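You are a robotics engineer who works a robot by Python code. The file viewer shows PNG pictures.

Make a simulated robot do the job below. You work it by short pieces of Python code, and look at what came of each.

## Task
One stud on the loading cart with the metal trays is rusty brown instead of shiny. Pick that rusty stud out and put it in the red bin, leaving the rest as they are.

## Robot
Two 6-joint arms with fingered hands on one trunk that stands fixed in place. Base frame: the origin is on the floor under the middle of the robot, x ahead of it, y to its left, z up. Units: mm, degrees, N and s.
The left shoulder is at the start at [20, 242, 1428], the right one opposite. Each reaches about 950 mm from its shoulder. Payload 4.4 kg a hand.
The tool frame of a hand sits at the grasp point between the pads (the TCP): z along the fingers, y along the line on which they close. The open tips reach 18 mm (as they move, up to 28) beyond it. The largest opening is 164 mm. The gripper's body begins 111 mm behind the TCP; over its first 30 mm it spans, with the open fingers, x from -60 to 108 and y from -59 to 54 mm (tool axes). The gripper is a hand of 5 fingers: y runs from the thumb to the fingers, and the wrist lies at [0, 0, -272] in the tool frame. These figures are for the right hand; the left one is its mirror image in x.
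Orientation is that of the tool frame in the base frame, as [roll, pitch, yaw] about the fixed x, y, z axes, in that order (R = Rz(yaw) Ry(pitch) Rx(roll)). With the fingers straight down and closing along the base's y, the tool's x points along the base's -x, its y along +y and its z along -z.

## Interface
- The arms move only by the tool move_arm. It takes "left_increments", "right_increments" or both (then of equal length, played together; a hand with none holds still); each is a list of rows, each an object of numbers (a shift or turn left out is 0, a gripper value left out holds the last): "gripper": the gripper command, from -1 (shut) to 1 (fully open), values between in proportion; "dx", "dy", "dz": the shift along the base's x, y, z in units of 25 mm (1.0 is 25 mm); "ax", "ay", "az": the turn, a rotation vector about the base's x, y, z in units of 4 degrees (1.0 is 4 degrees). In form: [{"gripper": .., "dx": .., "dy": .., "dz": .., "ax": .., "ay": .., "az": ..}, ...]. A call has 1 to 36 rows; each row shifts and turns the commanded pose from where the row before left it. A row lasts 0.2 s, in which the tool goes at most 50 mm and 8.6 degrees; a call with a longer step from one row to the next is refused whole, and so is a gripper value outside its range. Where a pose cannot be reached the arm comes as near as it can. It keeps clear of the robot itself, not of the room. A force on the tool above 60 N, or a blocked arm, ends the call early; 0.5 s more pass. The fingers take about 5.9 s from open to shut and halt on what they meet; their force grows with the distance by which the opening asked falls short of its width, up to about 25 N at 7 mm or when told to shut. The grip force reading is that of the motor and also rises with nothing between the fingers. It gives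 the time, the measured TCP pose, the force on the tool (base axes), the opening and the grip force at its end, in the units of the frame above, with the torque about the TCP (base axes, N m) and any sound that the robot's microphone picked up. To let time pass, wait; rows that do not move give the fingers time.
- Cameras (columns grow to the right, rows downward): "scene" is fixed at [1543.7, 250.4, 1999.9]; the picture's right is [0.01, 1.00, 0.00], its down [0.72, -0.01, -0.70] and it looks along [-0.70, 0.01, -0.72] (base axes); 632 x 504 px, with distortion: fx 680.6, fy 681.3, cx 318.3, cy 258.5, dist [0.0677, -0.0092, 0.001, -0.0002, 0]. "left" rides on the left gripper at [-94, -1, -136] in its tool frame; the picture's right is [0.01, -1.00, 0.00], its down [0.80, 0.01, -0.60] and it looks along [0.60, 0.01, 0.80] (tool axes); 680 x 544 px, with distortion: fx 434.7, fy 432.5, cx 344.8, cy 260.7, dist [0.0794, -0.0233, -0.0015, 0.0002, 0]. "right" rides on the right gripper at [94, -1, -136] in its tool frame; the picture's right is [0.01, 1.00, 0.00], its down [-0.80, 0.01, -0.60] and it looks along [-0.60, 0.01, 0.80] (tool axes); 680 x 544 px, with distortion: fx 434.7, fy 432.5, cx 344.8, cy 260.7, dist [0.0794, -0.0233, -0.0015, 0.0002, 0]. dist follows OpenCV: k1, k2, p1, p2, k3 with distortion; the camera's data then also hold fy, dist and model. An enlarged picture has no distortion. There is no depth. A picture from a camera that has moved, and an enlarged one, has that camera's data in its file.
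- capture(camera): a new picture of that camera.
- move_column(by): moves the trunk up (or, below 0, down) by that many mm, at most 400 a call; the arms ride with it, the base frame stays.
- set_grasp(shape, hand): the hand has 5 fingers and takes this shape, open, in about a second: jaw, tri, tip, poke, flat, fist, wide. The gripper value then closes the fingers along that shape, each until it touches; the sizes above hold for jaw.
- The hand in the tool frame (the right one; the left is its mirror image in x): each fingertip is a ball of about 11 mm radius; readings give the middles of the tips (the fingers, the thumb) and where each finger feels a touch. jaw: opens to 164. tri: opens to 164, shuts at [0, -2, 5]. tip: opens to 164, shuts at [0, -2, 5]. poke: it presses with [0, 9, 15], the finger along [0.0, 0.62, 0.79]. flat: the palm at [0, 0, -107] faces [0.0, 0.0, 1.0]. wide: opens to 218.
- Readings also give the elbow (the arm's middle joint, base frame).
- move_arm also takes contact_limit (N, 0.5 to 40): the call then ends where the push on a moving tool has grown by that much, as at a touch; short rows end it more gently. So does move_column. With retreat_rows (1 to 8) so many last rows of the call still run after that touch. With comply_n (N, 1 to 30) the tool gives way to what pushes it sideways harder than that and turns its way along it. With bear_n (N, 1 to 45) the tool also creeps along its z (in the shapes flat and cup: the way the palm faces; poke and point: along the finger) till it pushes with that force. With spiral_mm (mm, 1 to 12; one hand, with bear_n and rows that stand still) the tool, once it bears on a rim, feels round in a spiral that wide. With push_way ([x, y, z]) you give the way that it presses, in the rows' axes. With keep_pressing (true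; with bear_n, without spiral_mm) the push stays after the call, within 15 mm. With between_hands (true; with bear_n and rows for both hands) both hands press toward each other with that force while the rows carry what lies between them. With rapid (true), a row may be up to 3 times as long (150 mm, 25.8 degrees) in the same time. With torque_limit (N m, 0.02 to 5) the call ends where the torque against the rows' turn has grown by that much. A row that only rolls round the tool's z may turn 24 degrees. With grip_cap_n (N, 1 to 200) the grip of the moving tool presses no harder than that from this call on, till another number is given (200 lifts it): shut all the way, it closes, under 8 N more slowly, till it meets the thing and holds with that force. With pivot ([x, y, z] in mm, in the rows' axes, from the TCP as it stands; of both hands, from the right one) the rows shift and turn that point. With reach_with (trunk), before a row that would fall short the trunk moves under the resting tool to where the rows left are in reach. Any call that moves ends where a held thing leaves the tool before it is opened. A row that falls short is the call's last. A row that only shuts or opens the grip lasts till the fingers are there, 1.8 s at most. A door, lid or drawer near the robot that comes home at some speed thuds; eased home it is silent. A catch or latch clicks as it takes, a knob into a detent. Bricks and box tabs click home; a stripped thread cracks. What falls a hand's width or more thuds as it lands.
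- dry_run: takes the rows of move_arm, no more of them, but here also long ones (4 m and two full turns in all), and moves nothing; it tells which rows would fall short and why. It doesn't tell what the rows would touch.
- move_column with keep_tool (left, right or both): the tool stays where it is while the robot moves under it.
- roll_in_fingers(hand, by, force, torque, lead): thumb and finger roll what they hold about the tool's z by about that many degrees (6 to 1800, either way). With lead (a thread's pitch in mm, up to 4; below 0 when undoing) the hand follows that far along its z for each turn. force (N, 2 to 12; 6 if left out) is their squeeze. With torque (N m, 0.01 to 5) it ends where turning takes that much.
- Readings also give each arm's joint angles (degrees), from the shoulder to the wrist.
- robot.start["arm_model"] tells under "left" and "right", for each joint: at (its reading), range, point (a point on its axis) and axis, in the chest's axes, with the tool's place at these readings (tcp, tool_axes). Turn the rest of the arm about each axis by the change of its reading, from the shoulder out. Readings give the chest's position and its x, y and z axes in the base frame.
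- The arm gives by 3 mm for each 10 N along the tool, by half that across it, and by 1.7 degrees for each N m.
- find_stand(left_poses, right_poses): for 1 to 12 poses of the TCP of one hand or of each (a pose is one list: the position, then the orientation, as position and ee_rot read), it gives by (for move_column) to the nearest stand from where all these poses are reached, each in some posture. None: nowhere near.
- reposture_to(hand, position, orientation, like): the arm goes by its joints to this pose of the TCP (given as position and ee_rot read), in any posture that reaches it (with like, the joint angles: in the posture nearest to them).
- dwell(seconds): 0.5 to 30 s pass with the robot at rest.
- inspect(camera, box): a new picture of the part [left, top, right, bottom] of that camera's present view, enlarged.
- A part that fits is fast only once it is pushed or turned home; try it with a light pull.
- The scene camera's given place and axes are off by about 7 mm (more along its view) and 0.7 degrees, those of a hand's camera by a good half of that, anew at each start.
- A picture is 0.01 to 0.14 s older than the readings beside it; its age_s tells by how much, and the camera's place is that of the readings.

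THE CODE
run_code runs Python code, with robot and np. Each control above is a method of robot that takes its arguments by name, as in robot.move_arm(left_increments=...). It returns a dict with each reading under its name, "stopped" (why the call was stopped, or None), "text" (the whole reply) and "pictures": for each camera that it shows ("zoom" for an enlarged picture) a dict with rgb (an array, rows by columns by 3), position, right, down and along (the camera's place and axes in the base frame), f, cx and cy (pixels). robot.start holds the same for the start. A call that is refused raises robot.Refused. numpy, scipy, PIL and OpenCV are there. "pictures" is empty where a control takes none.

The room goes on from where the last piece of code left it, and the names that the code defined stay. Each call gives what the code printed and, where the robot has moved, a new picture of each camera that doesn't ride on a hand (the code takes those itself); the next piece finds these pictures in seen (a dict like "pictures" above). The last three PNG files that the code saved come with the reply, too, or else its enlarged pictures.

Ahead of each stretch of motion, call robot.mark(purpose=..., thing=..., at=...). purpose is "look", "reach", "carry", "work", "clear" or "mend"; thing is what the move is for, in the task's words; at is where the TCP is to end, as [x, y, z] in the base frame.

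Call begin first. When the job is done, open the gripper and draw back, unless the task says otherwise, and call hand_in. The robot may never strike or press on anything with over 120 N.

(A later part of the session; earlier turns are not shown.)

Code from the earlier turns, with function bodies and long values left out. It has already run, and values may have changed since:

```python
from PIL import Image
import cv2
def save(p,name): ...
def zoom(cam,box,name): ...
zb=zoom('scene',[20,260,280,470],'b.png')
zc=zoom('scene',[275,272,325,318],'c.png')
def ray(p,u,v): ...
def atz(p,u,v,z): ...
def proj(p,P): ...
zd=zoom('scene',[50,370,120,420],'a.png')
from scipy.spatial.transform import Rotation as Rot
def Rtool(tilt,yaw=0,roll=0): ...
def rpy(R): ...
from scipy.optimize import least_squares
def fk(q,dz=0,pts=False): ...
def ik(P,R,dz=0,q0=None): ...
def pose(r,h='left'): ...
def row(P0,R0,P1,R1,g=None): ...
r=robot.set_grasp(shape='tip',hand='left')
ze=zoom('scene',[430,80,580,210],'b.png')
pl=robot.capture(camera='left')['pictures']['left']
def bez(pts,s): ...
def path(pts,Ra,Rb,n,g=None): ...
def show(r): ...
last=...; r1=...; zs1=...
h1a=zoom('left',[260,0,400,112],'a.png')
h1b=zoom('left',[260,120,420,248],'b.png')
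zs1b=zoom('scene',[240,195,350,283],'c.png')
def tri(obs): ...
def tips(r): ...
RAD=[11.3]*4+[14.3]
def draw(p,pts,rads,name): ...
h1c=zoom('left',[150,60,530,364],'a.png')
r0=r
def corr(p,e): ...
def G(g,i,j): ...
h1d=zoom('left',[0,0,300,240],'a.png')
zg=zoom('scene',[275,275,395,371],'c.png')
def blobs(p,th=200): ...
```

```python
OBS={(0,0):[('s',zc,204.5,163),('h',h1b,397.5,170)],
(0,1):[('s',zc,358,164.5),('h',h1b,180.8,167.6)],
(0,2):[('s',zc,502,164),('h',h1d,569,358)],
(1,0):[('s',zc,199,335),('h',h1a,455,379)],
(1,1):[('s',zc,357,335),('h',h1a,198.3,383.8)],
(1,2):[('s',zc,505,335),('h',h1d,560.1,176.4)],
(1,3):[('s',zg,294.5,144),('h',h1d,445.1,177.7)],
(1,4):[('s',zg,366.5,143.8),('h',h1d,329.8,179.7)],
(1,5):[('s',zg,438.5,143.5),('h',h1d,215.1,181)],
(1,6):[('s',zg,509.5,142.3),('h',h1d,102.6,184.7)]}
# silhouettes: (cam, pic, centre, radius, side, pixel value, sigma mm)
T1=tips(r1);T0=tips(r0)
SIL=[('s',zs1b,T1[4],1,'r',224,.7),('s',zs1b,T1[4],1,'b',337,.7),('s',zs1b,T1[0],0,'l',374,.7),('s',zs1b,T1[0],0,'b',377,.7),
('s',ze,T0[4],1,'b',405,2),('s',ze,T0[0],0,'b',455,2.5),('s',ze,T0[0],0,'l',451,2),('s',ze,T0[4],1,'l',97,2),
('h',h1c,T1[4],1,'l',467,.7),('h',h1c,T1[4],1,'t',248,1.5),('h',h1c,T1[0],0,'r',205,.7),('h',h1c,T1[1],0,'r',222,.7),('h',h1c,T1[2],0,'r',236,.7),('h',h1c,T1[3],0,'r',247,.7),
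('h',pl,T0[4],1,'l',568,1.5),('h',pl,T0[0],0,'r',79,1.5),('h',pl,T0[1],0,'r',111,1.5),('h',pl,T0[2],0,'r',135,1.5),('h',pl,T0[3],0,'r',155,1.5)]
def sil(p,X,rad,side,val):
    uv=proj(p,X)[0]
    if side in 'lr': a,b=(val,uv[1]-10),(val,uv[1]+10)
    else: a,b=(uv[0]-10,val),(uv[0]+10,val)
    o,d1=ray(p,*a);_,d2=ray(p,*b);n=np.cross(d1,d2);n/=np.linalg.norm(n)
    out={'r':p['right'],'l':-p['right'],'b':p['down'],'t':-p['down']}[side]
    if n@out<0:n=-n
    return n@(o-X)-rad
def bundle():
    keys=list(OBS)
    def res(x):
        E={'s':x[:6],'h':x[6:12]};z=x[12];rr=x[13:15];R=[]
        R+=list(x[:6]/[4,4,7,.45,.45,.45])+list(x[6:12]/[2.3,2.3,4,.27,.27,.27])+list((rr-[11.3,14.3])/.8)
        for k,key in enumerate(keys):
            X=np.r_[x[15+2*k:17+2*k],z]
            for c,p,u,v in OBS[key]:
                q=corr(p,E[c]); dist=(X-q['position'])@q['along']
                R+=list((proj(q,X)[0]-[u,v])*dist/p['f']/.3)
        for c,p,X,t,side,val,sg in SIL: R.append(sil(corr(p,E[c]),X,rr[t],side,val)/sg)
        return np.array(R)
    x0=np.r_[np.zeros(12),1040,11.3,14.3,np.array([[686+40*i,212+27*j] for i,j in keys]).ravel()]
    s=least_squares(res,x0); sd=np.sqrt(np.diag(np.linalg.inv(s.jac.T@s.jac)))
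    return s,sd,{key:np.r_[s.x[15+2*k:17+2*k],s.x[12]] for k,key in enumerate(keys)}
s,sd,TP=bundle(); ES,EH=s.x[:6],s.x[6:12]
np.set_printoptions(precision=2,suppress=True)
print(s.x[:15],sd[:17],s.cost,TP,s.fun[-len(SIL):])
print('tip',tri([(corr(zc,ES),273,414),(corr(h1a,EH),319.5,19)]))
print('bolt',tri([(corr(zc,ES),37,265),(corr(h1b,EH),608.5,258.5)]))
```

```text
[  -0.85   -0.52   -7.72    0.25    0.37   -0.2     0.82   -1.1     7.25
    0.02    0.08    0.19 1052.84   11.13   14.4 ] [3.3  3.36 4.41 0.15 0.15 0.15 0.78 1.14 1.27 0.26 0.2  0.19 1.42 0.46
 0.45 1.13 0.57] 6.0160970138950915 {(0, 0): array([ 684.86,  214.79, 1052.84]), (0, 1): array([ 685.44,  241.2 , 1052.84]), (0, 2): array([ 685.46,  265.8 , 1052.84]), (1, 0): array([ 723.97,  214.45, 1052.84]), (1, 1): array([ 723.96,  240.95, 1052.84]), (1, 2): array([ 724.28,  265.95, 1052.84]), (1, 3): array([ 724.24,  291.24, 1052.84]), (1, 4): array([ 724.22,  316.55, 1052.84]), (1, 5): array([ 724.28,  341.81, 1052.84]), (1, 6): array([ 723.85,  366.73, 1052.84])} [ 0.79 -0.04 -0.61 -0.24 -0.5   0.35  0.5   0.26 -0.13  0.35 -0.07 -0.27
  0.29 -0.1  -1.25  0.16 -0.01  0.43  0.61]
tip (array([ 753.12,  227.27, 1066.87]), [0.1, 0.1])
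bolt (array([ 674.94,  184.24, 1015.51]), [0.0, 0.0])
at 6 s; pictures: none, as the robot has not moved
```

```python
cz,ca,cb=corr(zc,ES),corr(h1a,EH),corr(h1b,EH)
def axis(x):
    t,y=np.radians(x[3:5]); return np.array([np.cos(t)*np.cos(y),np.cos(t)*np.sin(y),np.sin(t)])
def ring(x,s,r,n=90):
    a=axis(x);e1=np.cross([0,0,1],a);e1/=np.linalg.norm(e1);e2=np.cross(a,e1);t=np.linspace(0,2*np.pi,n)[:,None]
    return x[:3]-a*s+r*(np.cos(t)*e1+np.sin(t)*e2)
def res(x):
    sc,sf,sr,se,rp,rc,rs=x[5:]
    R=list(proj(cz,x[:3])[0]-[273,414])+list(proj(ca,x[:3])[0]-[319.5,19])
    u=proj(ca,ring(x,sc,rp));R+=[u[:,0].min()-249,u[:,0].max()-390,u[:,1].mean()-73]
    u=proj(ca,ring(x,sf+.7,rc));R+=[u[:,0].min()-211,u[:,0].max()-435,u[:,1].mean()-205]
    u=proj(ca,ring(x,sr-.7,rc));R+=[u[:,0].min()-219,u[:,0].max()-431,u[:,1].max()-455]
    u=proj(cb,ring(x,se-.7,rs));R+=[u[:,0].min()-250,u[:,0].max()-345,u[:,1].max()-426]
    u=proj(cz,ring(x,sf+.7,rc));R+=[u[:,0].min()-209,u[:,0].max()-342,u[:,1].min()-307]
    u=proj(cz,ring(x,sr-.7,rc));R+=[u[:,1].min()-240]
    u=proj(cz,ring(x,se-.7,rs));R+=[u[:,0].min()-249,u[:,0].max()-323,u[:,1].min()-72]
    u=proj(cz,ring(x,sc,rp));R+=[u[:,0].min()-233,u[:,0].max()-315,u[:,1].min()-365,u[:,1].max()-436]
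    return R
s2=least_squares(res,[753,227,1067,20,0,5,16,40,110,6.5,10.5,6.3]); ST=s2.x; AX=axis(ST)
print(ST,s2.fun)
sc,sf,sr,se,rp,rc,rs=ST[5:]
V=[(rp**2*(sf-sc/2),(sf+sc/2)/2),(rc**2*(sr-sf),(sr+sf)/2),(rs**2*(se-sr),(se+sr)/2)]
scom=sum(v*c for v,c in V)/sum(v for v,c in V); print('com',scom,ST[:3]-AX*scom,'mass',np.pi*sum(v for v,c in V)*7.85e-3)
for s_ in (sc,sf,sr,se): print(s_,ST[:3]-AX*s_)
czb=corr(zb,ES)
for Z in (940,960,980): print('bottom',atz(czb,262,346,Z),atz(czb,433,390,Z),'edge',atz(czb,560,141,Z),atz(czb,91,143,Z))
print('tray corner',atz(czb,593,69,1016.5),atz(corr(h1c,EH),504,273,1016.5))
h1e=zoom('left',[400,0,680,260],'a.png')
zb2=zoom('scene',[100,260,280,425],'b.png')
```

```text
[ 753.18  227.33 1066.69   17.75   -0.55    4.44   15.07   38.35  103.72
    6.75   10.92    6.42] [-0.13  0.49 -1.07  0.15 -0.36  0.17 -0.21 -0.87 -1.32  0.2   0.85  2.42
 -0.04 -1.09 -0.15  0.11  0.16 -1.16  0.57 -0.04  0.57 -0.56  0.19 -0.55
 -0.5   0.14 -1.01]
com 44.68398723092425 [ 710.63  227.74 1053.07] mass 149.4314389425094
4.441550266111883 [ 748.95  227.37 1065.33]
15.071753182933724 [ 738.83  227.47 1062.09]
38.35224541608949 [ 716.66  227.68 1055.  ]
103.72230086882756 [ 654.4   228.28 1035.07]
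bottom [864.18 -75.39 940.  ] [902.95  56.57 940.  ] edge [667.47 137.11 940.  ] [ 666.38 -252.58  940.  ]
bottom [877.02 -69.3  960.  ] [915.07  60.19 960.  ] edge [684.01 139.22 960.  ] [ 682.94 -243.16  960.  ]
bottom [889.87 -63.2  980.  ] [927.18  63.81 980.  ] edge [700.54 141.33 980.  ] [ 699.49 -233.74  980.  ]
tray corner [ 655.82  167.79 1016.5 ] [ 655.11  167.11 1016.5 ]
at 6 s; pictures: a.png, b.png
```

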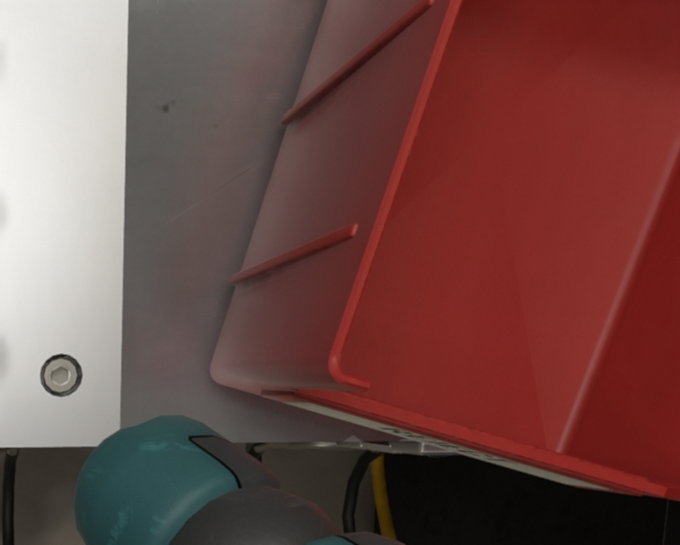

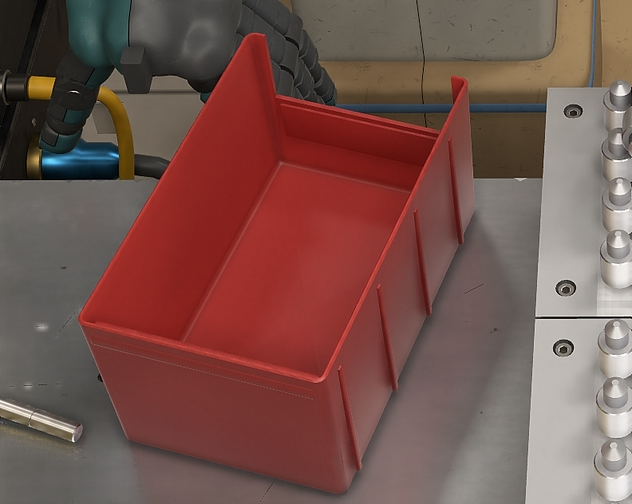

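```python
ce,c2=corr(h1e,EH),corr(zb2,ES)
for nm,a,b in [('rib1 top',(355,228),(452,141)),('rib1 bot',(232,281),(461,243)),('rib2 bot',(284,121),(429,314)),('rib2 top',(430,3),(417,211)),('rim end',(368,386),(452,77)),('bottom corner',(213,378),(474,213))]:
    print(nm,tri([(ce,*a),(c2,*b)]))
for Z in (1040,1045,1050): print(Z,[atz(c2,*uv,Z) for uv in [(79,322),(325,383),(248,32),(468,80)]])
print('floor',[atz(c2,*uv,926) for uv in [(280,162),(410,192),(183,340)]],[atz(ce,*uv,926) for uv in [(561,452),(678,135)]])
# distance of a point to the standing studs (solid of revolution)
prof=np.array([[0,0],[1.9,0],[6.75,-4.5],[6.75,-15],[10.2,-15],[10.95,-15.7],[10.95,-38]])
ALL=[TP[k] for k in [(0,0),(0,1),(0,2),(1,0),(1,1),(1,2),(1,3)]]+[np.array([685.4,291,1052.84])]+[np.array([724+39*i,215.2+25.3*j,1052.84]) for i in (1,2) for j in range(4)]
ALL=np.array(ALL)
def dprof(q,pr):
    a,b=pr[:-1],pr[1:]; q=np.atleast_2d(q)[:,None,:]
    t=np.clip(((q-a)*(b-a)).sum(-1)/((b-a)**2).sum(-1),0,1)[...,None]
    return np.linalg.norm(q-a-t*(b-a),axis=-1).min()
def dstand(X):
    d=X-ALL; return dprof(np.c_[np.hypot(d[:,0],d[:,1]),d[:,2]],prof)
prof2=np.array([[0,0],[1.9,0],[rp,-sc],[rp,-sf],[rc-.7,-sf],[rc,-sf-.7],[rc,-sr+.7],[rc-.7,-sr],[rs,-sr],[rs,-se],[0,-se]])
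def loc(X):
    d=X-ST[:3]; e1=np.cross([0,0,1],AX);e1/=np.linalg.norm(e1);e2=np.cross(AX,e1); return np.array([-d@AX,d@e1,d@e2])
def drust(X):
    l=loc(X); return dprof([np.hypot(l[1],l[2]),-l[0]],prof2)
def tl(w): return np.array([[x,w/2+10.75,6.9] for x in (-42.7,-14.3,14.3,42.7)]+[[0,-w/2-14.85,2.8]])
# clearance map of a ball touching the rusty stud
e1=np.cross([0,0,1],AX);e1/=np.linalg.norm(e1);e2=np.cross(AX,e1)
for s_ in (8,16,19,22,25,28,31,34,37,48,52):
    rr=rc if sf<s_<sr else rs
    o=[]
    for rad,sg in ((11.2,1),(14.4,-1)):
        o.append([round(dstand(ST[:3]-AX*s_+e2*h+sg*e1*np.sqrt((rr+rad)**2-h*h))-rad,1) for h in (0,2,4,6)])
    print(s_,np.array(o).tolist())
```

```text
rib1 top (array([ 711.63,  110.92, 1030.86]), [1.0, 1.0])
rib1 bot (array([710.9 , 109.78, 927.99]), [0.4, 0.4])
rib2 bot (array([766.75,  93.31, 927.97]), [0.2, 0.2])
rib2 top (array([ 765.99,   94.45, 1030.44]), [0.5, 0.5])
rim end (array([ 670.58,  109.83, 1043.37]), [0.1, 0.1])
bottom corner (array([676.13, 113.7 , 916.09]), [1.1, 1.1])
1040 [array([ 851.68,  -86.08, 1040.  ]), array([ 893.59,   56.19, 1040.  ]), array([ 627.86,  -22.91, 1040.  ]), array([ 670.17,  119.56, 1040.  ])]
1045 [array([ 855.28,  -84.34, 1045.  ]), array([ 896.98,   57.19, 1045.  ]), array([ 632.63,  -21.5 , 1045.  ]), array([ 674.72,  120.23, 1045.  ])]
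1050 [array([ 858.89,  -82.6 , 1050.  ]), array([ 900.37,   58.19, 1050.  ]), array([ 637.4 ,  -20.09, 1050.  ]), array([ 679.27,  120.91, 1050.  ])]
floor [array([639.8 , -16.83, 926.  ]), array([666.4 ,  72.47, 926.  ]), array([783.64, -58.47, 926.  ])] [array([646.33, -18.16, 926.  ]), array([760.65, -50.21, 926.  ])]
8 [[8.0, 9.8, 11.5, 13.3], [6.0, 7.8, 9.5, 11.0]]
16 [[5.4, 6.4, 7.3, 8.2], [3.4, 4.5, 5.4, 6.4]]
19 [[3.1, 4.2, 5.1, 6.1], [1.4, 2.4, 3.4, 4.4]]
22 [[1.0, 2.1, 3.1, 4.2], [-0.5, 0.6, 1.7, 2.6]]
25 [[-0.9, 0.3, 1.4, 2.6], [-2.1, -0.9, 0.2, 1.2]]
28 [[-2.4, -1.1, 0.1, 1.4], [-3.4, -2.1, -0.9, 0.2]]
31 [[-3.3, -1.9, -0.7, 0.7], [-4.2, -2.8, -1.5, -0.4]]
34 [[-3.6, -2.1, -0.7, 0.6], [-4.6, -3.1, -1.7, -0.4]]
37 [[-3.4, -1.8, -0.3, 1.1], [-4.5, -3.0, -1.5, -0.1]]
48 [[-0.4, 0.9, 2.3, 3.8], [-2.3, -1.1, 0.2, 1.6]]
52 [[1.2, 1.1, 1.3, 1.8], [-0.7, -0.8, -0.7, -0.4]]
at 6 s; pictures: none, as the robot has not moved
```

```python
def grasp(s_,h,tilt,w=19.4):
    t=tl(w); L=t[2]-t[4]; n=np.linalg.norm(L); u=L/n; c=t[4]+L*(14.4+rc)/(25.6+2*rc)
    zt=np.array([0,0,1.])-u*u[2]; zt/=np.linalg.norm(zt)
    Bt=np.stack([u,zt,np.cross(u,zt)],1)
    f=np.cross(e1,[0,0,1]); zw=f*np.sin(np.radians(tilt))-np.array([0,0,1.])*np.cos(np.radians(tilt))
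    Bw=np.stack([e1,zw,np.cross(e1,zw)],1); R=Bw@Bt.T
    return ST[:3]-AX*s_+e2*h-R@c,R
RAD=[11.2]*4+[14.4]
for tilt in (12,15,18):
    PG,RG=grasp(21,2.5,tilt); print(tilt,PG,rpy(RG),*ik(PG,RG),*ik(PG+[0,0,60],RG))
    for w in (32,26,19.4,12.5):
        T=PG+tl(w)@RG.T
        print('  w',w,'stand',np.array([dstand(X)-q for X,q in zip(T,RAD)]),'rust',np.array([drust(X)-q for X,q in zip(T,RAD)]))
```

```text
12 [ 738.67  225.24 1068.92] [171.62   9.93 161.61] [ 60.66  10.94   0.    44.77   7.77 -92.27  80.47] 2.216650462598736e-12 [ 63.79  12.51   0.    48.7    9.13 -99.37  80.66] 4.30430039074659e-13
  w 32 stand [12.92  5.12  5.25  2.97  3.95] rust [24.98  6.58  6.1  16.33  6.03]
  w 26 stand [13.43  4.22  5.41  3.63  2.7 ] rust [23.48  3.95  3.25 13.96  3.2 ]
  w 19.4 stand [14.36  3.66  3.05  4.8   1.51] rust [22.04  1.1   0.12 11.53  0.1 ]
  w 12.5 stand [15.7   3.52  0.76  6.47  0.6 ] rust [20.77 -1.88 -3.16  9.26 -3.14]
15 [ 738.34  225.24 1069.24] [170.67  12.79 161.42] [ 57.1   10.58   0.    51.49   6.81 -92.47  81.06] 8.057655876527656e-13 [ 60.52  12.21   0.    55.04   8.35 -99.47  81.29] 1.3825513742042403e-12
  w 32 stand [15.72  6.58  5.29  1.88  3.89] rust [25.07  6.68  6.11 16.19  6.02]
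  w 26 stand [16.1   5.68  5.43  2.56  2.67] rust [23.57  4.05  3.26 13.82  3.2 ]
  w 19.4 stand [16.87  5.08  3.05  3.79  1.51] rust [22.15  1.18  0.12 11.39  0.1 ]
  w 12.5 stand [18.02  4.88  0.74  5.54  0.62] rust [20.94 -1.81 -3.16  9.11 -3.13]
18 [ 737.98  225.25 1069.54] [169.71  15.64 161.19] [ 53.95  10.19   0.    57.15   5.82 -92.05  81.51] 6.527950050073691e-13 [ 57.58  11.88   0.    60.53   7.49 -99.05  81.78] 3.1918799862187387e-13
  w 32 stand [18.58  8.04  5.33  0.79  3.84] rust [25.2   6.8   6.12 16.07  6.02]
  w 26 stand [18.86  7.13  5.46  1.51  2.65] rust [23.7   4.18  3.26 13.7   3.19]
  w 19.4 stand [19.48  6.5   3.05  2.81  1.51] rust [22.28  1.32  0.12 11.26  0.1 ]
  w 12.5 stand [20.46  6.24  0.72  4.64  0.64] rust [21.09 -1.67 -3.17  8.98 -3.13]
at 6 s; pictures: none, as the robot has not moved
```

```python
PG,RG=grasp(21,2.5,14)
H2=PG+[0,0,26]
P0,R0=pose(last)
rows=path([P0,[700,223,1130],H2+[0,0,22],H2],R0,RG,12,g=-0.635)
d=robot.dry_run(left_increments=rows); print(d['text'])
if 'every row is in reach' in d['text']:
    robot.mark(purpose='reach',thing='rusty stud',at=PG.tolist())
    last=robot.move_arm(left_increments=rows); show(last); r2=last
    print(H2,rpy(RG))
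    p2=robot.capture(camera='left')['pictures']['left']
    zs2=zoom('scene',[262,255,342,319],'b.png')
    h2a=zoom('left',[210,80,490,304],'c.png')
    draw(corr(p2,EH),list(tips(r2))+list(ALL),RAD+[1.9]*len(ALL),'a.png')
    draw(corr(zs2,ES),list(tips(r2)),RAD,'b.png')
    draw(corr(h2a,EH),list(ALL)+[ST[:3]],[1.9]*(len(ALL)+1),'c.png')
```

```text
every row is in reach
left fingertips at the last pose, as now bent (base frame): [[790.0, 246.0, 1102.0], [763.0, 255.0, 1096.0], [737.0, 264.0, 1090.0], [710.0, 273.0, 1084.0], [728.0, 189.0, 1086.0]]
t: 9.1
left_position: [737.7, 226.3, 1095.0]
left_ee_rot: [171.2, 11.7, 161.3]
left_force: [-0.1, 0.2, 0.3]
left_wrist_torque: [0.03, 0.0, 0.0]
left_width: 30.6
left_gripper_force: 0.0
left_shape: tip
left_fingertips: [[-43.5, 26.6, 6.2], [-13.4, 26.0, 5.9], [14.1, 26.3, 5.6], [43.7, 26.4, 5.8], [-0.5, -29.2, 2.5]]
left_joint angles: [58.0, 11.4, 0.0, 55.3, 7.7, -97.9, 80.9]
left_elbow: [352.1, 251.9, 1272.4]
left joints allow a turn about the tool's z of: [250.0, -90.0]
chest position: [10.8, 1.4, 1426.6]
chest axes: [[1.0, 0.0, -0.0084], [0.0, 1.0, -0.0007], [0.0084, 0.0007, 1.0]] None
[ 738.45  225.24 1095.14] [170.99  11.84 161.49]
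at 9 s; pictures: scene, a.png, b.png, c.png
```

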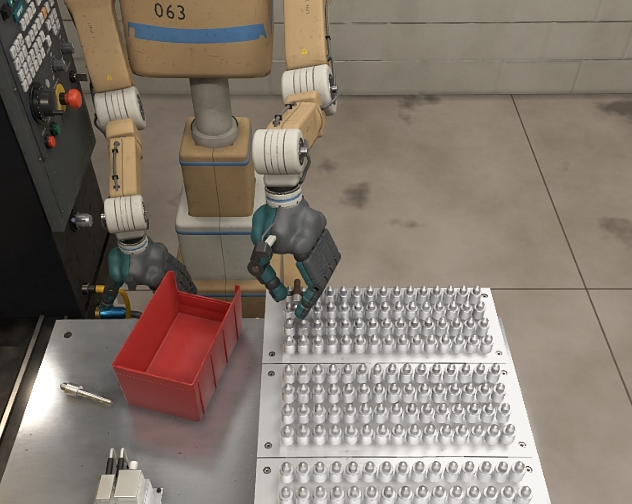

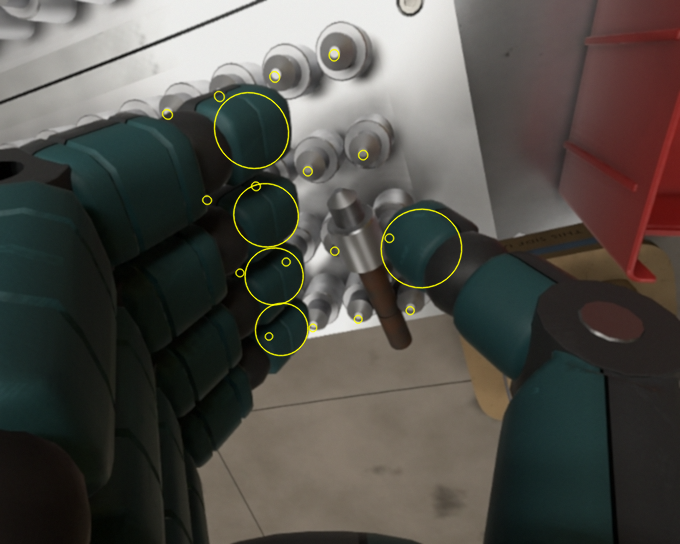

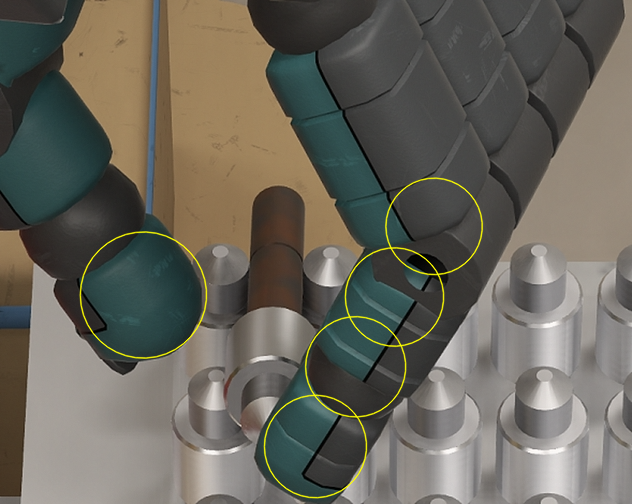

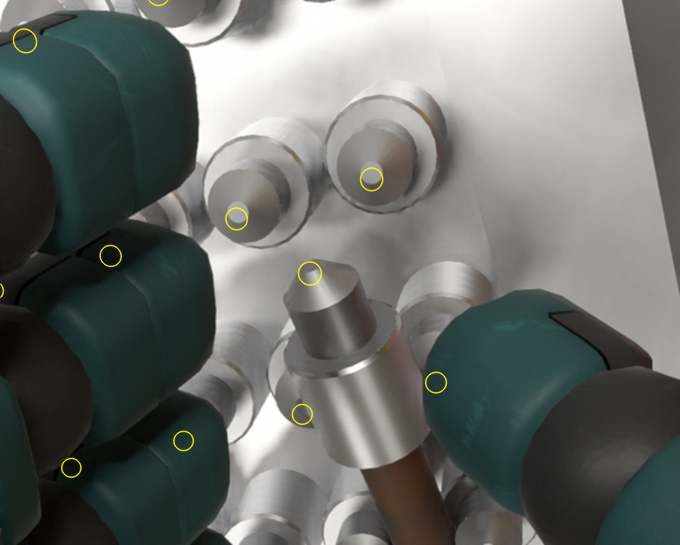

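```python
print(tri([(corr(h2a,EH),310,268.5),(corr(h1a,EH),319.5,19)]),ST[:3])
P0,R0=pose(last)
PG2=PG+[0,0,0.3]
rows=path([P0,PG2],R0,RG,7)
robot.mark(purpose='reach',thing='rusty stud',at=PG2.tolist())
last=robot.move_arm(left_increments=rows,contact_limit=5); show(last); r3=last
print(PG2)
T=tips(r3); print(np.array([loc(X) for X in T]),np.array([dstand(X)-q for X,q in zip(T,RAD)]),np.array([drust(X)-q for X,q in zip(T,RAD)]))
zs3=zoom('scene',[262,270,342,334],'b.png')
h3a=zoom('left',[210,150,490,374],'c.png')
```

```text
(array([ 753.65,  227.27, 1065.56]), [0.0, 0.0]) [ 753.18  227.33 1066.69]
t: 10.9
left_position: [739.3, 224.1, 1069.0]
left_ee_rot: [171.1, 11.7, 161.3]
left_force: [0.1, 0.5, 0.5]
left_wrist_torque: [0.01, -0.02, 0.0]
left_width: 30.6
left_gripper_force: 0.0
left_shape: tip
left_fingertips: [[-43.5, 26.6, 6.2], [-13.4, 26.0, 5.9], [14.1, 26.3, 5.6], [43.7, 26.4, 5.8], [-0.5, -29.2, 2.5]]
left_joint angles: [56.6, 10.5, 0.0, 53.5, 6.9, -94.7, 80.9]
left_elbow: [350.1, 251.9, 1266.7]
left joints allow a turn about the tool's z of: [250.0, -90.0]
chest position: [10.8, 1.4, 1426.6]
chest axes: [[1.0, 0.0, -0.0083], [0.0, 1.0, -0.0007], [0.0083, 0.0007, 1.0]] None
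[ 738.45  225.24 1069.44]
[[-36.6    9.13  -2.09]
 [ -7.9   17.71   0.9 ]
 [ 18.06  26.36   3.7 ]
 [ 46.1   35.5    6.19]
 [ 21.26 -31.     2.16]] [14.77  6.2   7.24  3.08  4.56] [26.16  5.32  4.49 15.29  5.75]
at 11 s; pictures: scene, b.png, c.png
```

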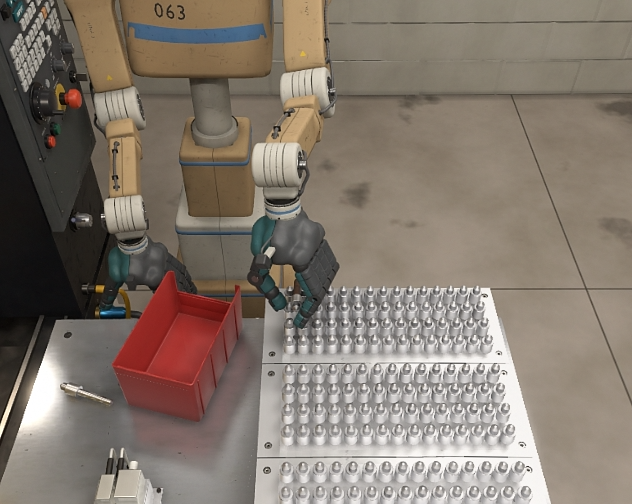

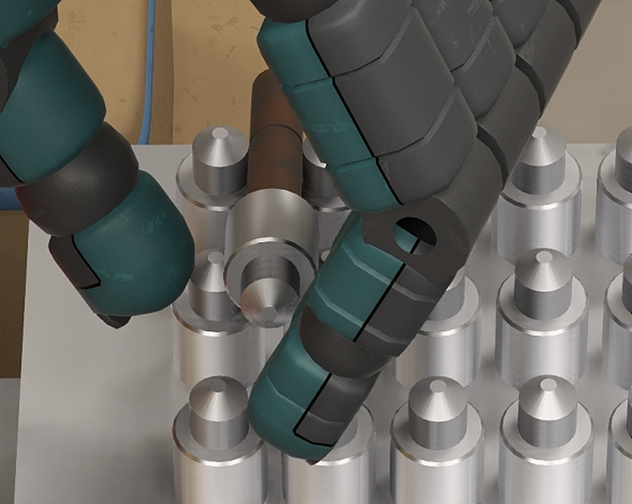

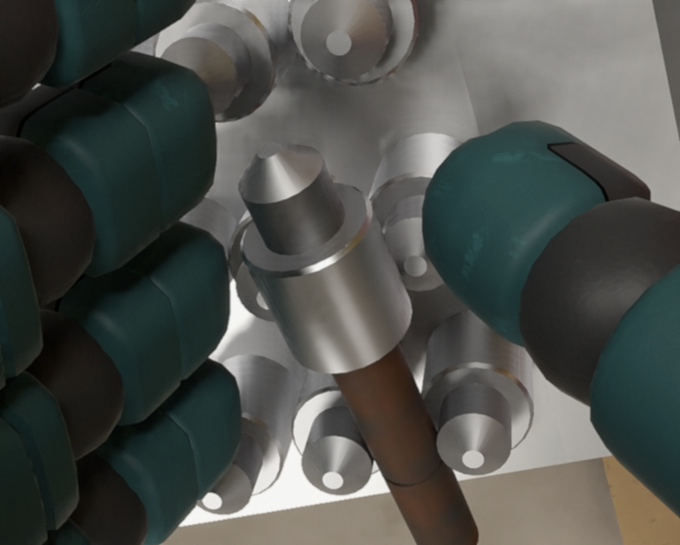

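```python
OBS[(0,0)].append(('h',h3a,472.5,459)); OBS[(0,1)].append(('h',h3a,332,480.5)); OBS[(0,2)].append(('h',h3a,211.5,500)); OBS[(1,0)].append(('h',h3a,414.5,266))
OBS[(2,0)]=[('s',zg,77,231.5),('h',h3a,339,43),('h',h2a,371.5,173.5)]
T3=tips(r3)
SIL+=[('s',zs3,T3[4],1,'r',194,.7),('s',zs3,T3[4],1,'b',316,.7),('h',h3a,T3[4],1,'l',423,.7)]
s,sd,TPn=bundle(); print(s.x[:15],sd[12],s.cost,TPn[(1,0)],TP[(1,0)])
ESn,EHn=s.x[:6],s.x[6:12]
print(tri([(corr(h2a,EHn),310,268.5),(corr(h1a,EHn),319.5,19),(corr(h3a,EHn),269.5,149.5),(corr(zc,ESn),273,414)]),ST[:3])
```

```text
[  -0.1    -0.41  -10.16    0.26    0.34   -0.2    -0.05   -0.18    7.52
   -0.2     0.27    0.29 1051.14   10.93   13.87] 0.7296306923638651 13.162223176389912 [ 722.44  214.47 1051.14] [ 723.97  214.45 1052.84]
(array([ 751.86,  227.51, 1065.36]), [0.6, 0.3, 0.3, 0.1]) [ 753.18  227.33 1066.69]
at 11 s; pictures: none, as the robot has not moved
```

```python
sh=np.array([-1.4,0.1,-1.5]); ST[:3]+=sh; ALL=ALL+sh; ES,EH=ESn,EHn
P0,R0=pose(last); PG3=P0+[-2.6,0.8,-1.9]
gw=lambda w: float(w/164*2-1)
robot.mark(purpose='reach',thing='rusty stud',at=PG3.tolist())
rows=[row(P0,R0,PG3,R0,gw(26)),{'gripper':gw(22)},{'gripper':gw(12.2)},{},{}]
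last=robot.move_arm(left_increments=rows); show(last); r4=last
T=tips(r4); print(np.array([loc(X) for X in T]),np.array([dstand(X)-q for X,q in zip(T,RAD)]),np.array([drust(X)-q for X,q in zip(T,RAD)]))
zs4=zoom('scene',[262,270,342,334],'b.png')
h4a=zoom('left',[210,150,490,374],'c.png')
```

```text
t: 13.1
left_position: [736.9, 225.6, 1066.6]
left_ee_rot: [170.9, 11.8, 161.4]
left_force: [0.1, -0.7, 1.0]
left_mean force: [0.01, -1.03, 0.22]
left_wrist_torque: [-0.03, 0.03, 0.02]
left_width: 20.1
left_gripper_force: 24.6
left_shape: tip
left_fingertips: [[-42.8, 20.2, 5.0], [-14.4, 20.1, 6.4], [14.3, 19.8, 5.5], [42.2, 20.9, 6.4], [0.3, -18.1, 0.1]]
left_touch: [-, [-9.9, 12.0, 6.3], [11.7, 11.9, 6.6], -, [3.8, -10.7, 7.6]]
left_joint angles: [55.8, 10.4, 0.0, 54.7, 6.6, -94.9, 81.2]
left_elbow: [346.4, 249.6, 1259.6]
left joints allow a turn about the tool's z of: [250.0, -90.0]
chest position: [10.7, 1.0, 1426.6]
chest axes: [[1.0, 0.0, -0.0083], [0.0, 1.0, -0.0005], [0.0083, 0.0005, 1.0]] None
[[-32.8    4.65  -1.61]
 [ -5.74  13.3   -0.49]
 [ 21.53  21.63   2.94]
 [ 47.72  31.22   4.6 ]
 [ 19.61 -19.05   4.65]] [17.02  4.09  2.71  3.5   0.74] [21.74  0.73 -0.29 11.76 -5.72]
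at 13 s; pictures: scene, b.png, c.png
```

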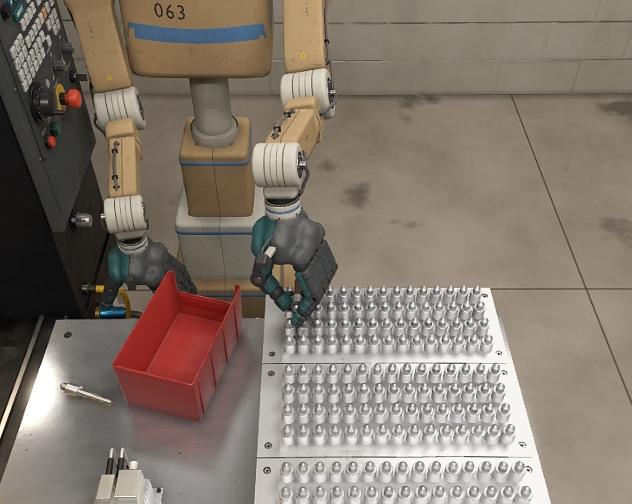

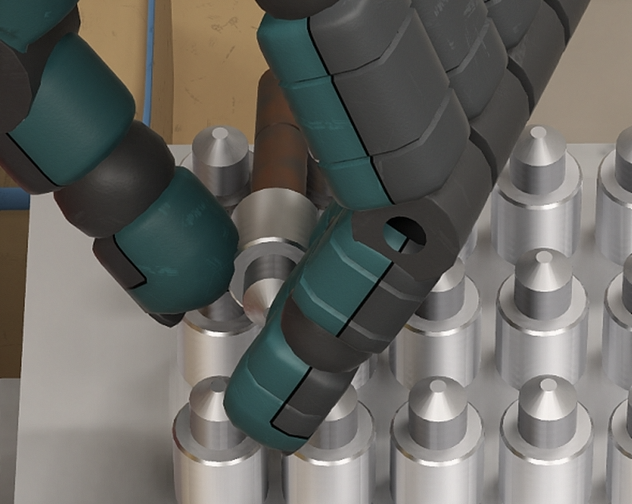

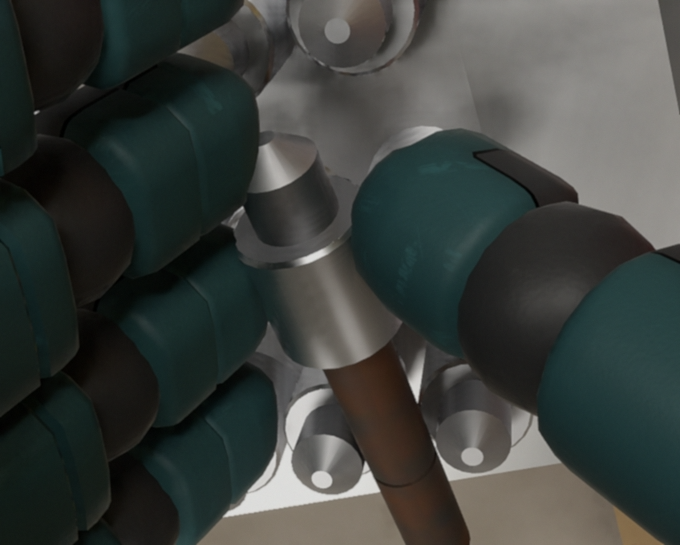

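```python
P0,R0=pose(last); L1=P0+[0,0,50]
robot.mark(purpose='carry',thing='rusty stud',at=L1.tolist())
last=robot.move_arm(left_increments=path([P0,L1],R0,R0,9)); show(last); r5=last
zs5=zoom('scene',[255,240,365,328],'b.png')
h5a=zoom('left',[210,150,490,374],'c.png')
p5=robot.capture(camera='left')['pictures']['left']; save(p5,'a.png')
```

```text
t: 15.3
left_position: [737.1, 224.3, 1117.4]
left_ee_rot: [170.9, 11.8, 161.3]
left_force: [-0.8, 0.3, -0.7]
left_wrist_torque: [0.0, -0.05, -0.01]
left_width: 18.7
left_gripper_force: 23.5
left_shape: tip
left_fingertips: [[-43.6, 18.8, 6.4], [-14.2, 19.3, 6.7], [14.5, 18.9, 5.6], [42.8, 18.1, 6.5], [0.3, -18.1, 0.1]]
left_touch: [-, [-10.2, 11.5, 5.8], [11.6, 10.6, 6.4], -, [3.0, -8.4, 5.3]]
left_joint angles: [58.7, 11.8, 0.0, 58.0, 7.9, -101.0, 81.4]
left_elbow: [354.8, 255.4, 1281.1]
left joints allow a turn about the tool's z of: [250.0, -90.0]
chest position: [11.0, 1.4, 1426.6]
chest axes: [[1.0, 0.0, -0.0085], [0.0, 1.0, -0.0008], [0.0085, 0.0008, 1.0]] None
at 15 s; pictures: scene, b.png, c.png, a.png
```

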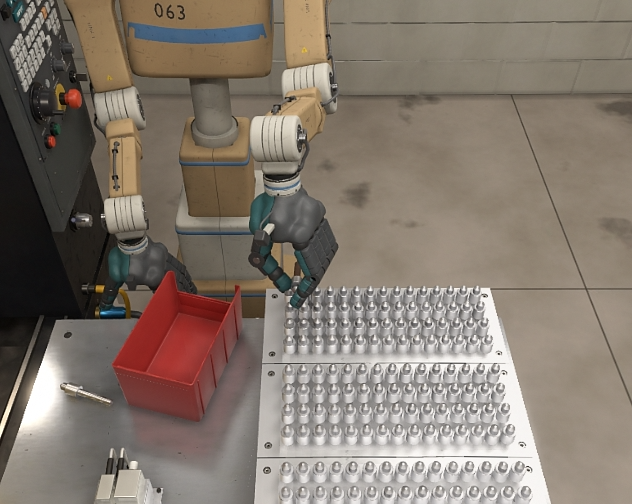

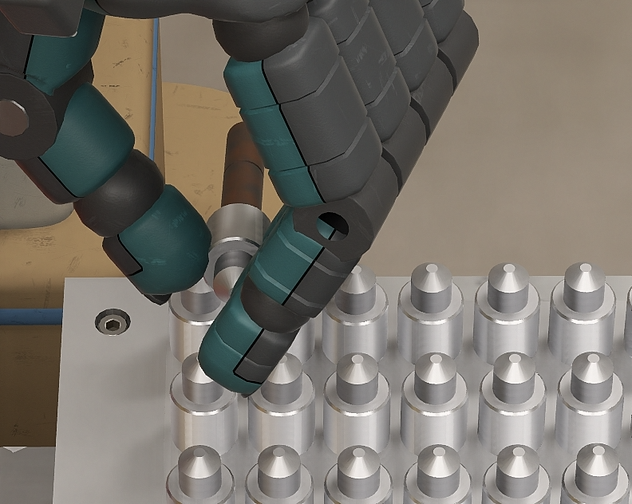

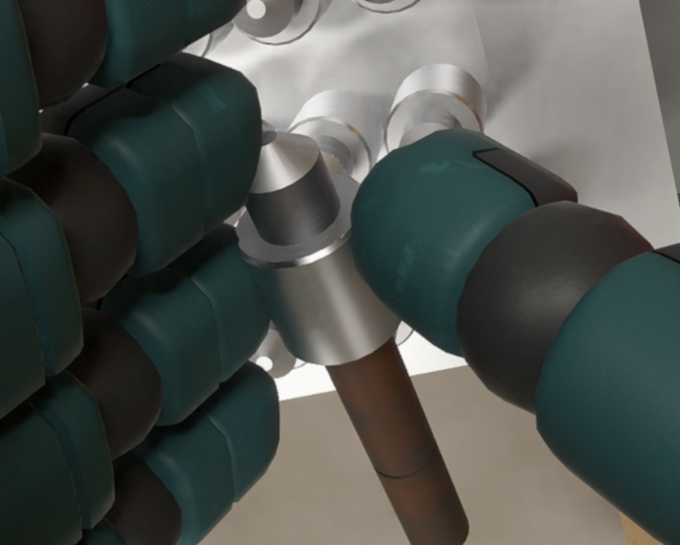

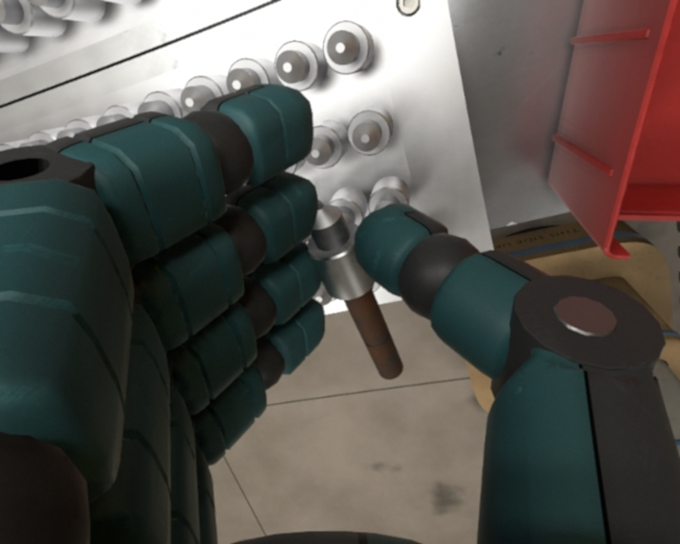

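```python
def totool(r,X):
    P,R=pose(r); return (X-P)@R
def onplane(r,p,u,v,x):
    P,R=pose(r); o,d=ray(p,u,v); o=(o-P)@R; d=d@R; return o+d*(x-o[0])/d[0]
X,e=tri([(corr(p5,EH),586,316),(corr(zs5,ES),12,113)]); print('thumb disc',totool(r5,X),e)
q=corr(zs1b,ES)
print('w48 thumb disc',onplane(r1,q,81,125,-17),onplane(r1,q,31,122,-17),'finger knuckle',onplane(r1,q,512,157,-55),onplane(r1,q,552,157,-55))
q=corr(zs1,ES)
for uv in [(186,95),(352,95),(190,140),(348,140),(263,125),(263,88)]: print(uv,onplane(r1,q,*uv,-45),onplane(r1,q,*uv,-100))
zs5b=zoom('scene',[215,160,375,320],'a.png')
c2=corr(zb2,ES); ce=corr(h1e,EH)
print(tri([(ce,368,386),(c2,452,77),(corr(p5,EH),628,252)]))
h5b=zoom('left',[480,0,680,280],'b.png')
print('table edge',[(Z,atz(c2,500,178,Z)[0],atz(ce,300,442,Z)[0]) for Z in (910,915,920,925,930)])
print('floor line',[(Z,atz(c2,280,162,Z)@[.272,.962,0],atz(ce,561,452,Z)@[.272,.962,0]) for Z in (910,920,930,940)])
print('stud end',tri([(corr(zs5,ES),246,138),(corr(p5,EH),389,371)]))
```

```text
thumb disc [-13.6  -58.06 -53.52] [0.5, 0.5]
w48 thumb disc [-17.   -66.95 -57.62] [-17.   -82.55 -58.7 ] finger knuckle [-55.    66.9  -55.97] [-55.    79.09 -55.88]
(186, 95) [ -45.   -54.2 -150.8] [-100.    -50.26 -160.22]
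(352, 95) [ -45.     58.64 -150.12] [-100.     57.25 -159.57]
(190, 140) [ -45.    -52.37 -119.79] [-100.    -48.52 -130.67]
(348, 140) [ -45.     55.88 -119.08] [-100.     54.62 -130.  ]
(263, 125) [ -45.     -2.23 -129.86] [-100.     -0.75 -140.27]
(263, 88) [ -45.     -1.83 -155.27] [-100.     -0.36 -164.47]
(array([ 668.87,  109.07, 1041.31]), [0.4, 0.5, 0.6])
table edge [(910, np.float64(641.642540659114), np.float64(647.9096645336729)), (915, np.float64(645.7832828308254), np.float64(648.1585684786666)), (920, np.float64(649.9240250025367), np.float64(648.4074724236602)), (925, np.float64(654.0647671742481), np.float64(648.6563763686539)), (930, np.float64(658.2055093459594), np.float64(648.9052803136475))]
floor line [(910, np.float64(150.0056079038983), np.float64(146.29709538500066)), (920, np.float64(154.6749258723089), np.float64(152.86911511864054)), (930, np.float64(159.34424384071954), np.float64(159.44113485228038)), (940, np.float64(164.01356180913027), np.float64(166.01315458592023))]
stud end (array([ 653.17,  230.87, 1084.06]), [1.6, 1.6])
at 15 s; pictures: a.png, b.png
```

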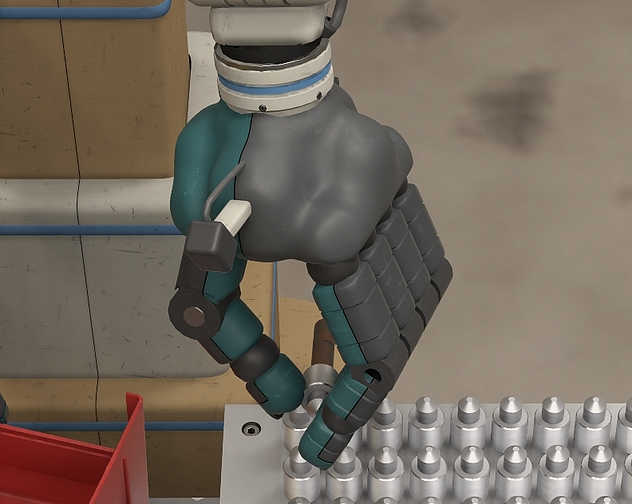

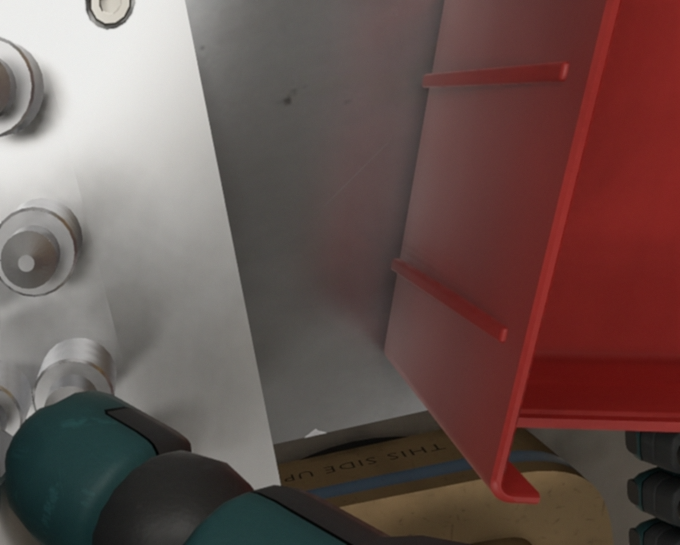

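```python
ZR=1041.5; ZF=922.
A_,B_,C_,D_=[atz(c2,*uv,ZR) for uv in [(79,322),(326,383),(246,32),(469,80)]]
print(A_,B_,C_,D_,[atz(corr(h5b,EH),*uv,ZR) for uv in [(604,0),(620,0),(492,480),(506,480)]])
print('front wall top',tri([(c2,277,97),(ce,666,497)]))
U=((A_-C_)+(B_-D_)); U/=np.linalg.norm(U); Vv=np.cross([0,0,1],U); BC=(A_+B_+C_+D_)/4
print(U,BC,[((X-BC)@U,(X-BC)@Vv) for X in (A_,B_,C_,D_)],[(atz(corr(h5b,EH),*uv,ZR)-BC)@Vv for uv in [(604,0),(620,0),(492,480),(506,480)]],(atz(c2,280,162,ZF)-BC)@np.c_[U,Vv])
# hand + stud as spheres in the tool frame
SP=[]
def seg(a,b,r,n=5):
    for t in np.linspace(0,1,n): SP.append(np.r_[np.array(a)*(1-t)+np.array(b)*t,r])
for x in (-44,-14,14,44):
    for op in (0,1):
        seg([x,19+8*op,6],[x,57+5*op,-54],13); seg([x,57+5*op,-54],[x,36,-110],14)
for op in (0,1):
    seg([0,-19-12*op,1],[0,-58-5*op,-54],15); seg([0,-58-5*op,-54],[0,-34,-110],17)
for x in np.linspace(-49,49,5):
    for y in np.linspace(-42,42,5):
        for z in (-122,-140,-158): SP.append(np.array([x,y,z,15.]))
SP.append(np.array([-96,-1,-140,20.])); seg([0,0,-190],[0,0,-272],50,3)
nh=len(SP)
ta=totool(r4,ST[:3]); tb=totool(r5,np.array([653.2,230.9,1084])); ua=(tb-ta)/np.linalg.norm(tb-ta)
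seg(ta+ua*7,tb-ua*3,7.5,8); seg(ta+ua*22,ta+ua*32,12,2); SP=np.array(SP); tcom=ta+ua*scom
print(ta,tb)
def clear(P,R):
    X=P+SP[:,:3]@R.T; u=(X-BC)@U; v=(X-BC)@Vv; z=X[:,2]
    hw=69.5-3.5*np.clip((ZR-z)/120,0,1)
    def wall(d,top): # d: inside distance to the wall
        up=z-top; return np.where(up>0,np.where(d>0,np.hypot(d,up),up),np.where(d>0,d,np.maximum(d,up)))
    c=np.stack([wall(hw-v,ZR),wall(hw+v,ZR),wall(109-u,ZR),wall(u+104,1005),wall(np.maximum(u+110,60-abs(v)),ZR)])-SP[:,3]
    return c.min(),(z-SP[:,3]-ZF)[:nh].min(),(z-SP[:,3]-ZF)[nh:].min(),(P+R@tcom)[2]-ZF
def mk(x):
    R=Rot.from_rotvec(-Vv*np.radians(x[4])).as_matrix()@Rot.from_rotvec(U*np.radians(x[5])).as_matrix()@Rtool(0,x[3])
    P=BC+U*x[0]+Vv*x[1]; P[2]=x[2]; return P,R
from scipy.optimize import differential_evolution
SH=np.array([24,238,1428.])
for hz in (35,45,55,65):
  for yr in ((-125,-40),(-45,10)):
    def cost(y):
        x=np.r_[y[:2],ZF+hz,y[2:]]; P,R=mk(x); c,hf,sf_,cm=clear(P,R)
        W=P-272*R[:,2]
        return -min(c,hf)+max(0,3-sf_)*2+max(0,np.linalg.norm(W-SH)-660)+.01*abs(x[3]+18)
    o=differential_evolution(cost,[(-50,50),(-35,35),yr,(0,45),(-25,25)],seed=1,maxiter=60,popsize=12,polish=False)
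    x=np.r_[o.x[:2],ZF+hz,o.x[2:]]; P,R=mk(x); print(hz,x,np.array(clear(P,R)),P,*ik(P,R))
```

```text
[ 853.02  -86.01 1041.5 ] [ 894.96   56.89 1041.5 ] [ 629.05  -24.16 1041.5 ] [ 671.41  120.3  1041.5 ] [array([ 776.4 ,   89.96, 1041.5 ]), array([ 775.46,   87.13, 1041.5 ]), array([ 674.82,  118.77, 1041.5 ]), array([ 674.04,  115.6 , 1041.5 ])]
front wall top (array([633.32, -12.69, 985.72]), [1.4, 1.4])
[ 0.96 -0.27  0.  ] [ 762.11   16.76 1041.5 ] [(np.float64(115.24702620994728), np.float64(-74.45686870987007)), (np.float64(117.11587647179877), np.float64(74.4568687098701)), (np.float64(-117.10832867537046), np.float64(-75.26111368383248)), (np.float64(-115.25457400637524), np.float64(75.26111368383252))] [np.float64(74.34540651767668), np.float64(71.36358218320333), np.float64(74.71188542049265), np.float64(71.44384226159934)] [-111.65  -67.53]
[-12.95   5.74   5.12] [ 86.69 -22.92  12.54]
35 [   6.37  -16.76  957.   -109.79   43.22   -4.26] [-8.47 -2.02  2.99 24.31] [763.73  -1.1  957.  ] [ 43.32  -7.51   0.    49.01   3.6  -46.76  -6.75] 6.806153980351676e-13
35 [-39.39 -31.91 957.     9.88  28.13 -20.12] [-30.55  -8.81   3.12  22.44] [715.57  -3.35 957.  ] [ 48.11  -1.13   0.    45.27  27.88 -65.18 103.37] 7.705219407811441e-13
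45 [ -8.09 -10.04 967.   -83.62  32.52   3.7 ] [-1.24 13.08  3.01 30.08] [751.61   9.27 967.  ] [ 49.9   -9.26   0.    45.06  -7.49 -59.93  29.11] 8.200942337395803e-13
45 [-16.12 -18.84 967.     7.16  33.84 -18.07] [-14.17  -3.17   3.11  29.06] [741.51   2.95 967.  ] [ 48.07  -0.78   0.    45.2   27.39 -59.48  98.88] 4.660366422638925e-13
55 [  0.46 -15.78 977.   -81.09  34.06   1.76] [ 7.32 23.05  8.24 38.43] [758.3    1.44 977.  ] [ 50.37  -8.84   0.    45.37  -4.87 -58.9   30.41] 3.006400009055199e-13
55 [-31.08 -12.74 977.   -14.71  26.92 -15.25] [-6.89 10.56  4.61 36.02] [728.74  12.86 977.  ] [ 50.36  -0.92   0.    46.27  22.37 -68.16  83.1 ] 4.822428419205057e-13
65 [ -1.22 -15.48 987.   -80.23  33.42   0.53] [ 8.29 33.64 16.93 47.92] [756.77   2.18 987.  ] [ 50.37  -8.25   0.    47.42  -2.66 -61.44  29.91] 3.5415775505193596e-13
65 [-25.02  15.49 987.    -7.36  27.31  13.18] [-5.63 28.1   3.36 42.48] [742.19  38.42 987.  ] [ 52.3  -10.57   0.    45.55 -17.58 -69.51 109.85] 4.730976701041805e-13
at 15 s; pictures: none, as the robot has not moved
```

```python
PB,RB=mk([-2,-15.7,975,-81,34,1.5]); print(PB,rpy(RB),np.array(clear(PB,RB)))
P0,R0=pose(last); B1=PB.copy(); B1[2]=1070
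pts=[P0,[740,130,1135],[PB[0],PB[1]-8,1150],B1]
rv=Rot.from_matrix(RB@R0.T).as_rotvec(); mn=[]
for s_ in np.linspace(0,1,41):
    P=bez(pts,s_); R=Rot.from_rotvec(rv*s_).as_matrix()@R0
    X=P+SP[:,:3]@R.T; m=X[:,1]>165
    mn.append([clear(P,R)[0],(X[m,2]-SP[m,3]).min()-1051.3 if m.any() else 99])
mn=np.array(mn).min(0); print(mn,min(clear(PB+[0,0,h],RB)[0] for h in range(0,100,5)))
rows=path(pts,R0,RB,20)
d=robot.dry_run(left_increments=rows+[row(B1,RB,PB-[0,0,5],RB)]); print(d['text'])
if 'every row is in reach' in d['text'] and mn.min()>6:
    robot.mark(purpose='carry',thing='rusty stud',at=PB.tolist())
    last=robot.move_arm(left_increments=rows); show(last); r6=last
    p6=robot.capture(camera='left')['pictures']['left']
    im=np.ascontiguousarray(p6['rgb']).astype(np.uint8).copy()
    for hw,hl,z in ((71.4,113,ZR),(67,111,ZF)):
        cs=[np.r_[(BC+U*a*hl+Vv*b*hw)[:2],z] for a,b in ((1,1),(1,-1),(-1,-1),(-1,1),(1,1))]
        for a,b in zip(cs[:-1],cs[1:]):
            for t in np.linspace(0,1,25):
                X=a*(1-t)+b*t; q=corr(p6,EH); dd=X-q['position']
                if dd@q['along']>0.6*np.linalg.norm(dd): cv2.circle(im,tuple(int(round(k)) for k in proj(q,X)[0]),1,(255,255,0),-1)
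    Image.fromarray(im).save('a.png')
    zs6=zoom('scene',[80,190,300,425],'b.png')
    zs6b=zoom('scene',[255,260,355,340],'c.png')
```

```text
[755.95   2.18 975.  ] [148.03  12.32  95.92] [ 5.32 21.13  5.97 36.33]
[10.1  26.12] 5.31640099090022
every row is in reach
left fingertips at the last pose, as now bent (base frame): [[779.0, -35.0, 984.0], [776.0, -7.0, 978.0], [773.0, 20.0, 972.0], [770.0, 48.0, 965.0], [741.0, 0.0, 960.0]]
t: 20.5
left_position: [755.3, 4.3, 1069.9]
left_ee_rot: [148.1, 12.7, 96.2]
left_force: [-0.2, -0.8, -1.1]
left_wrist_torque: [-0.05, 0.01, 0.02]
left_width: 17.3
left_gripper_force: 19.2
left_shape: tip
left_fingertips: [[-43.6, 18.8, 6.4], [-14.2, 19.3, 6.7], [14.5, 18.9, 5.6], [42.8, 18.1, 6.5], [-0.1, -19.0, 1.9]]
left_touch: [-, [-9.9, 10.5, 6.0], [11.7, 11.1, 7.5], -, [3.3, -7.7, 5.6]]
left_joint angles: [49.8, -8.9, 0.0, 63.4, -4.1, -75.9, 29.1]
left_elbow: [298.0, 142.7, 1216.6]
left joints allow a turn about the tool's z of: [200.0, -140.0]
chest position: [11.0, -0.1, 1426.3]
chest axes: [[1.0, 0.0, -0.0081], [0.0, 1.0, 0.0004], [0.0081, -0.0004, 1.0]] None
at 21 s; pictures: scene, a.png, b.png, c.png
```

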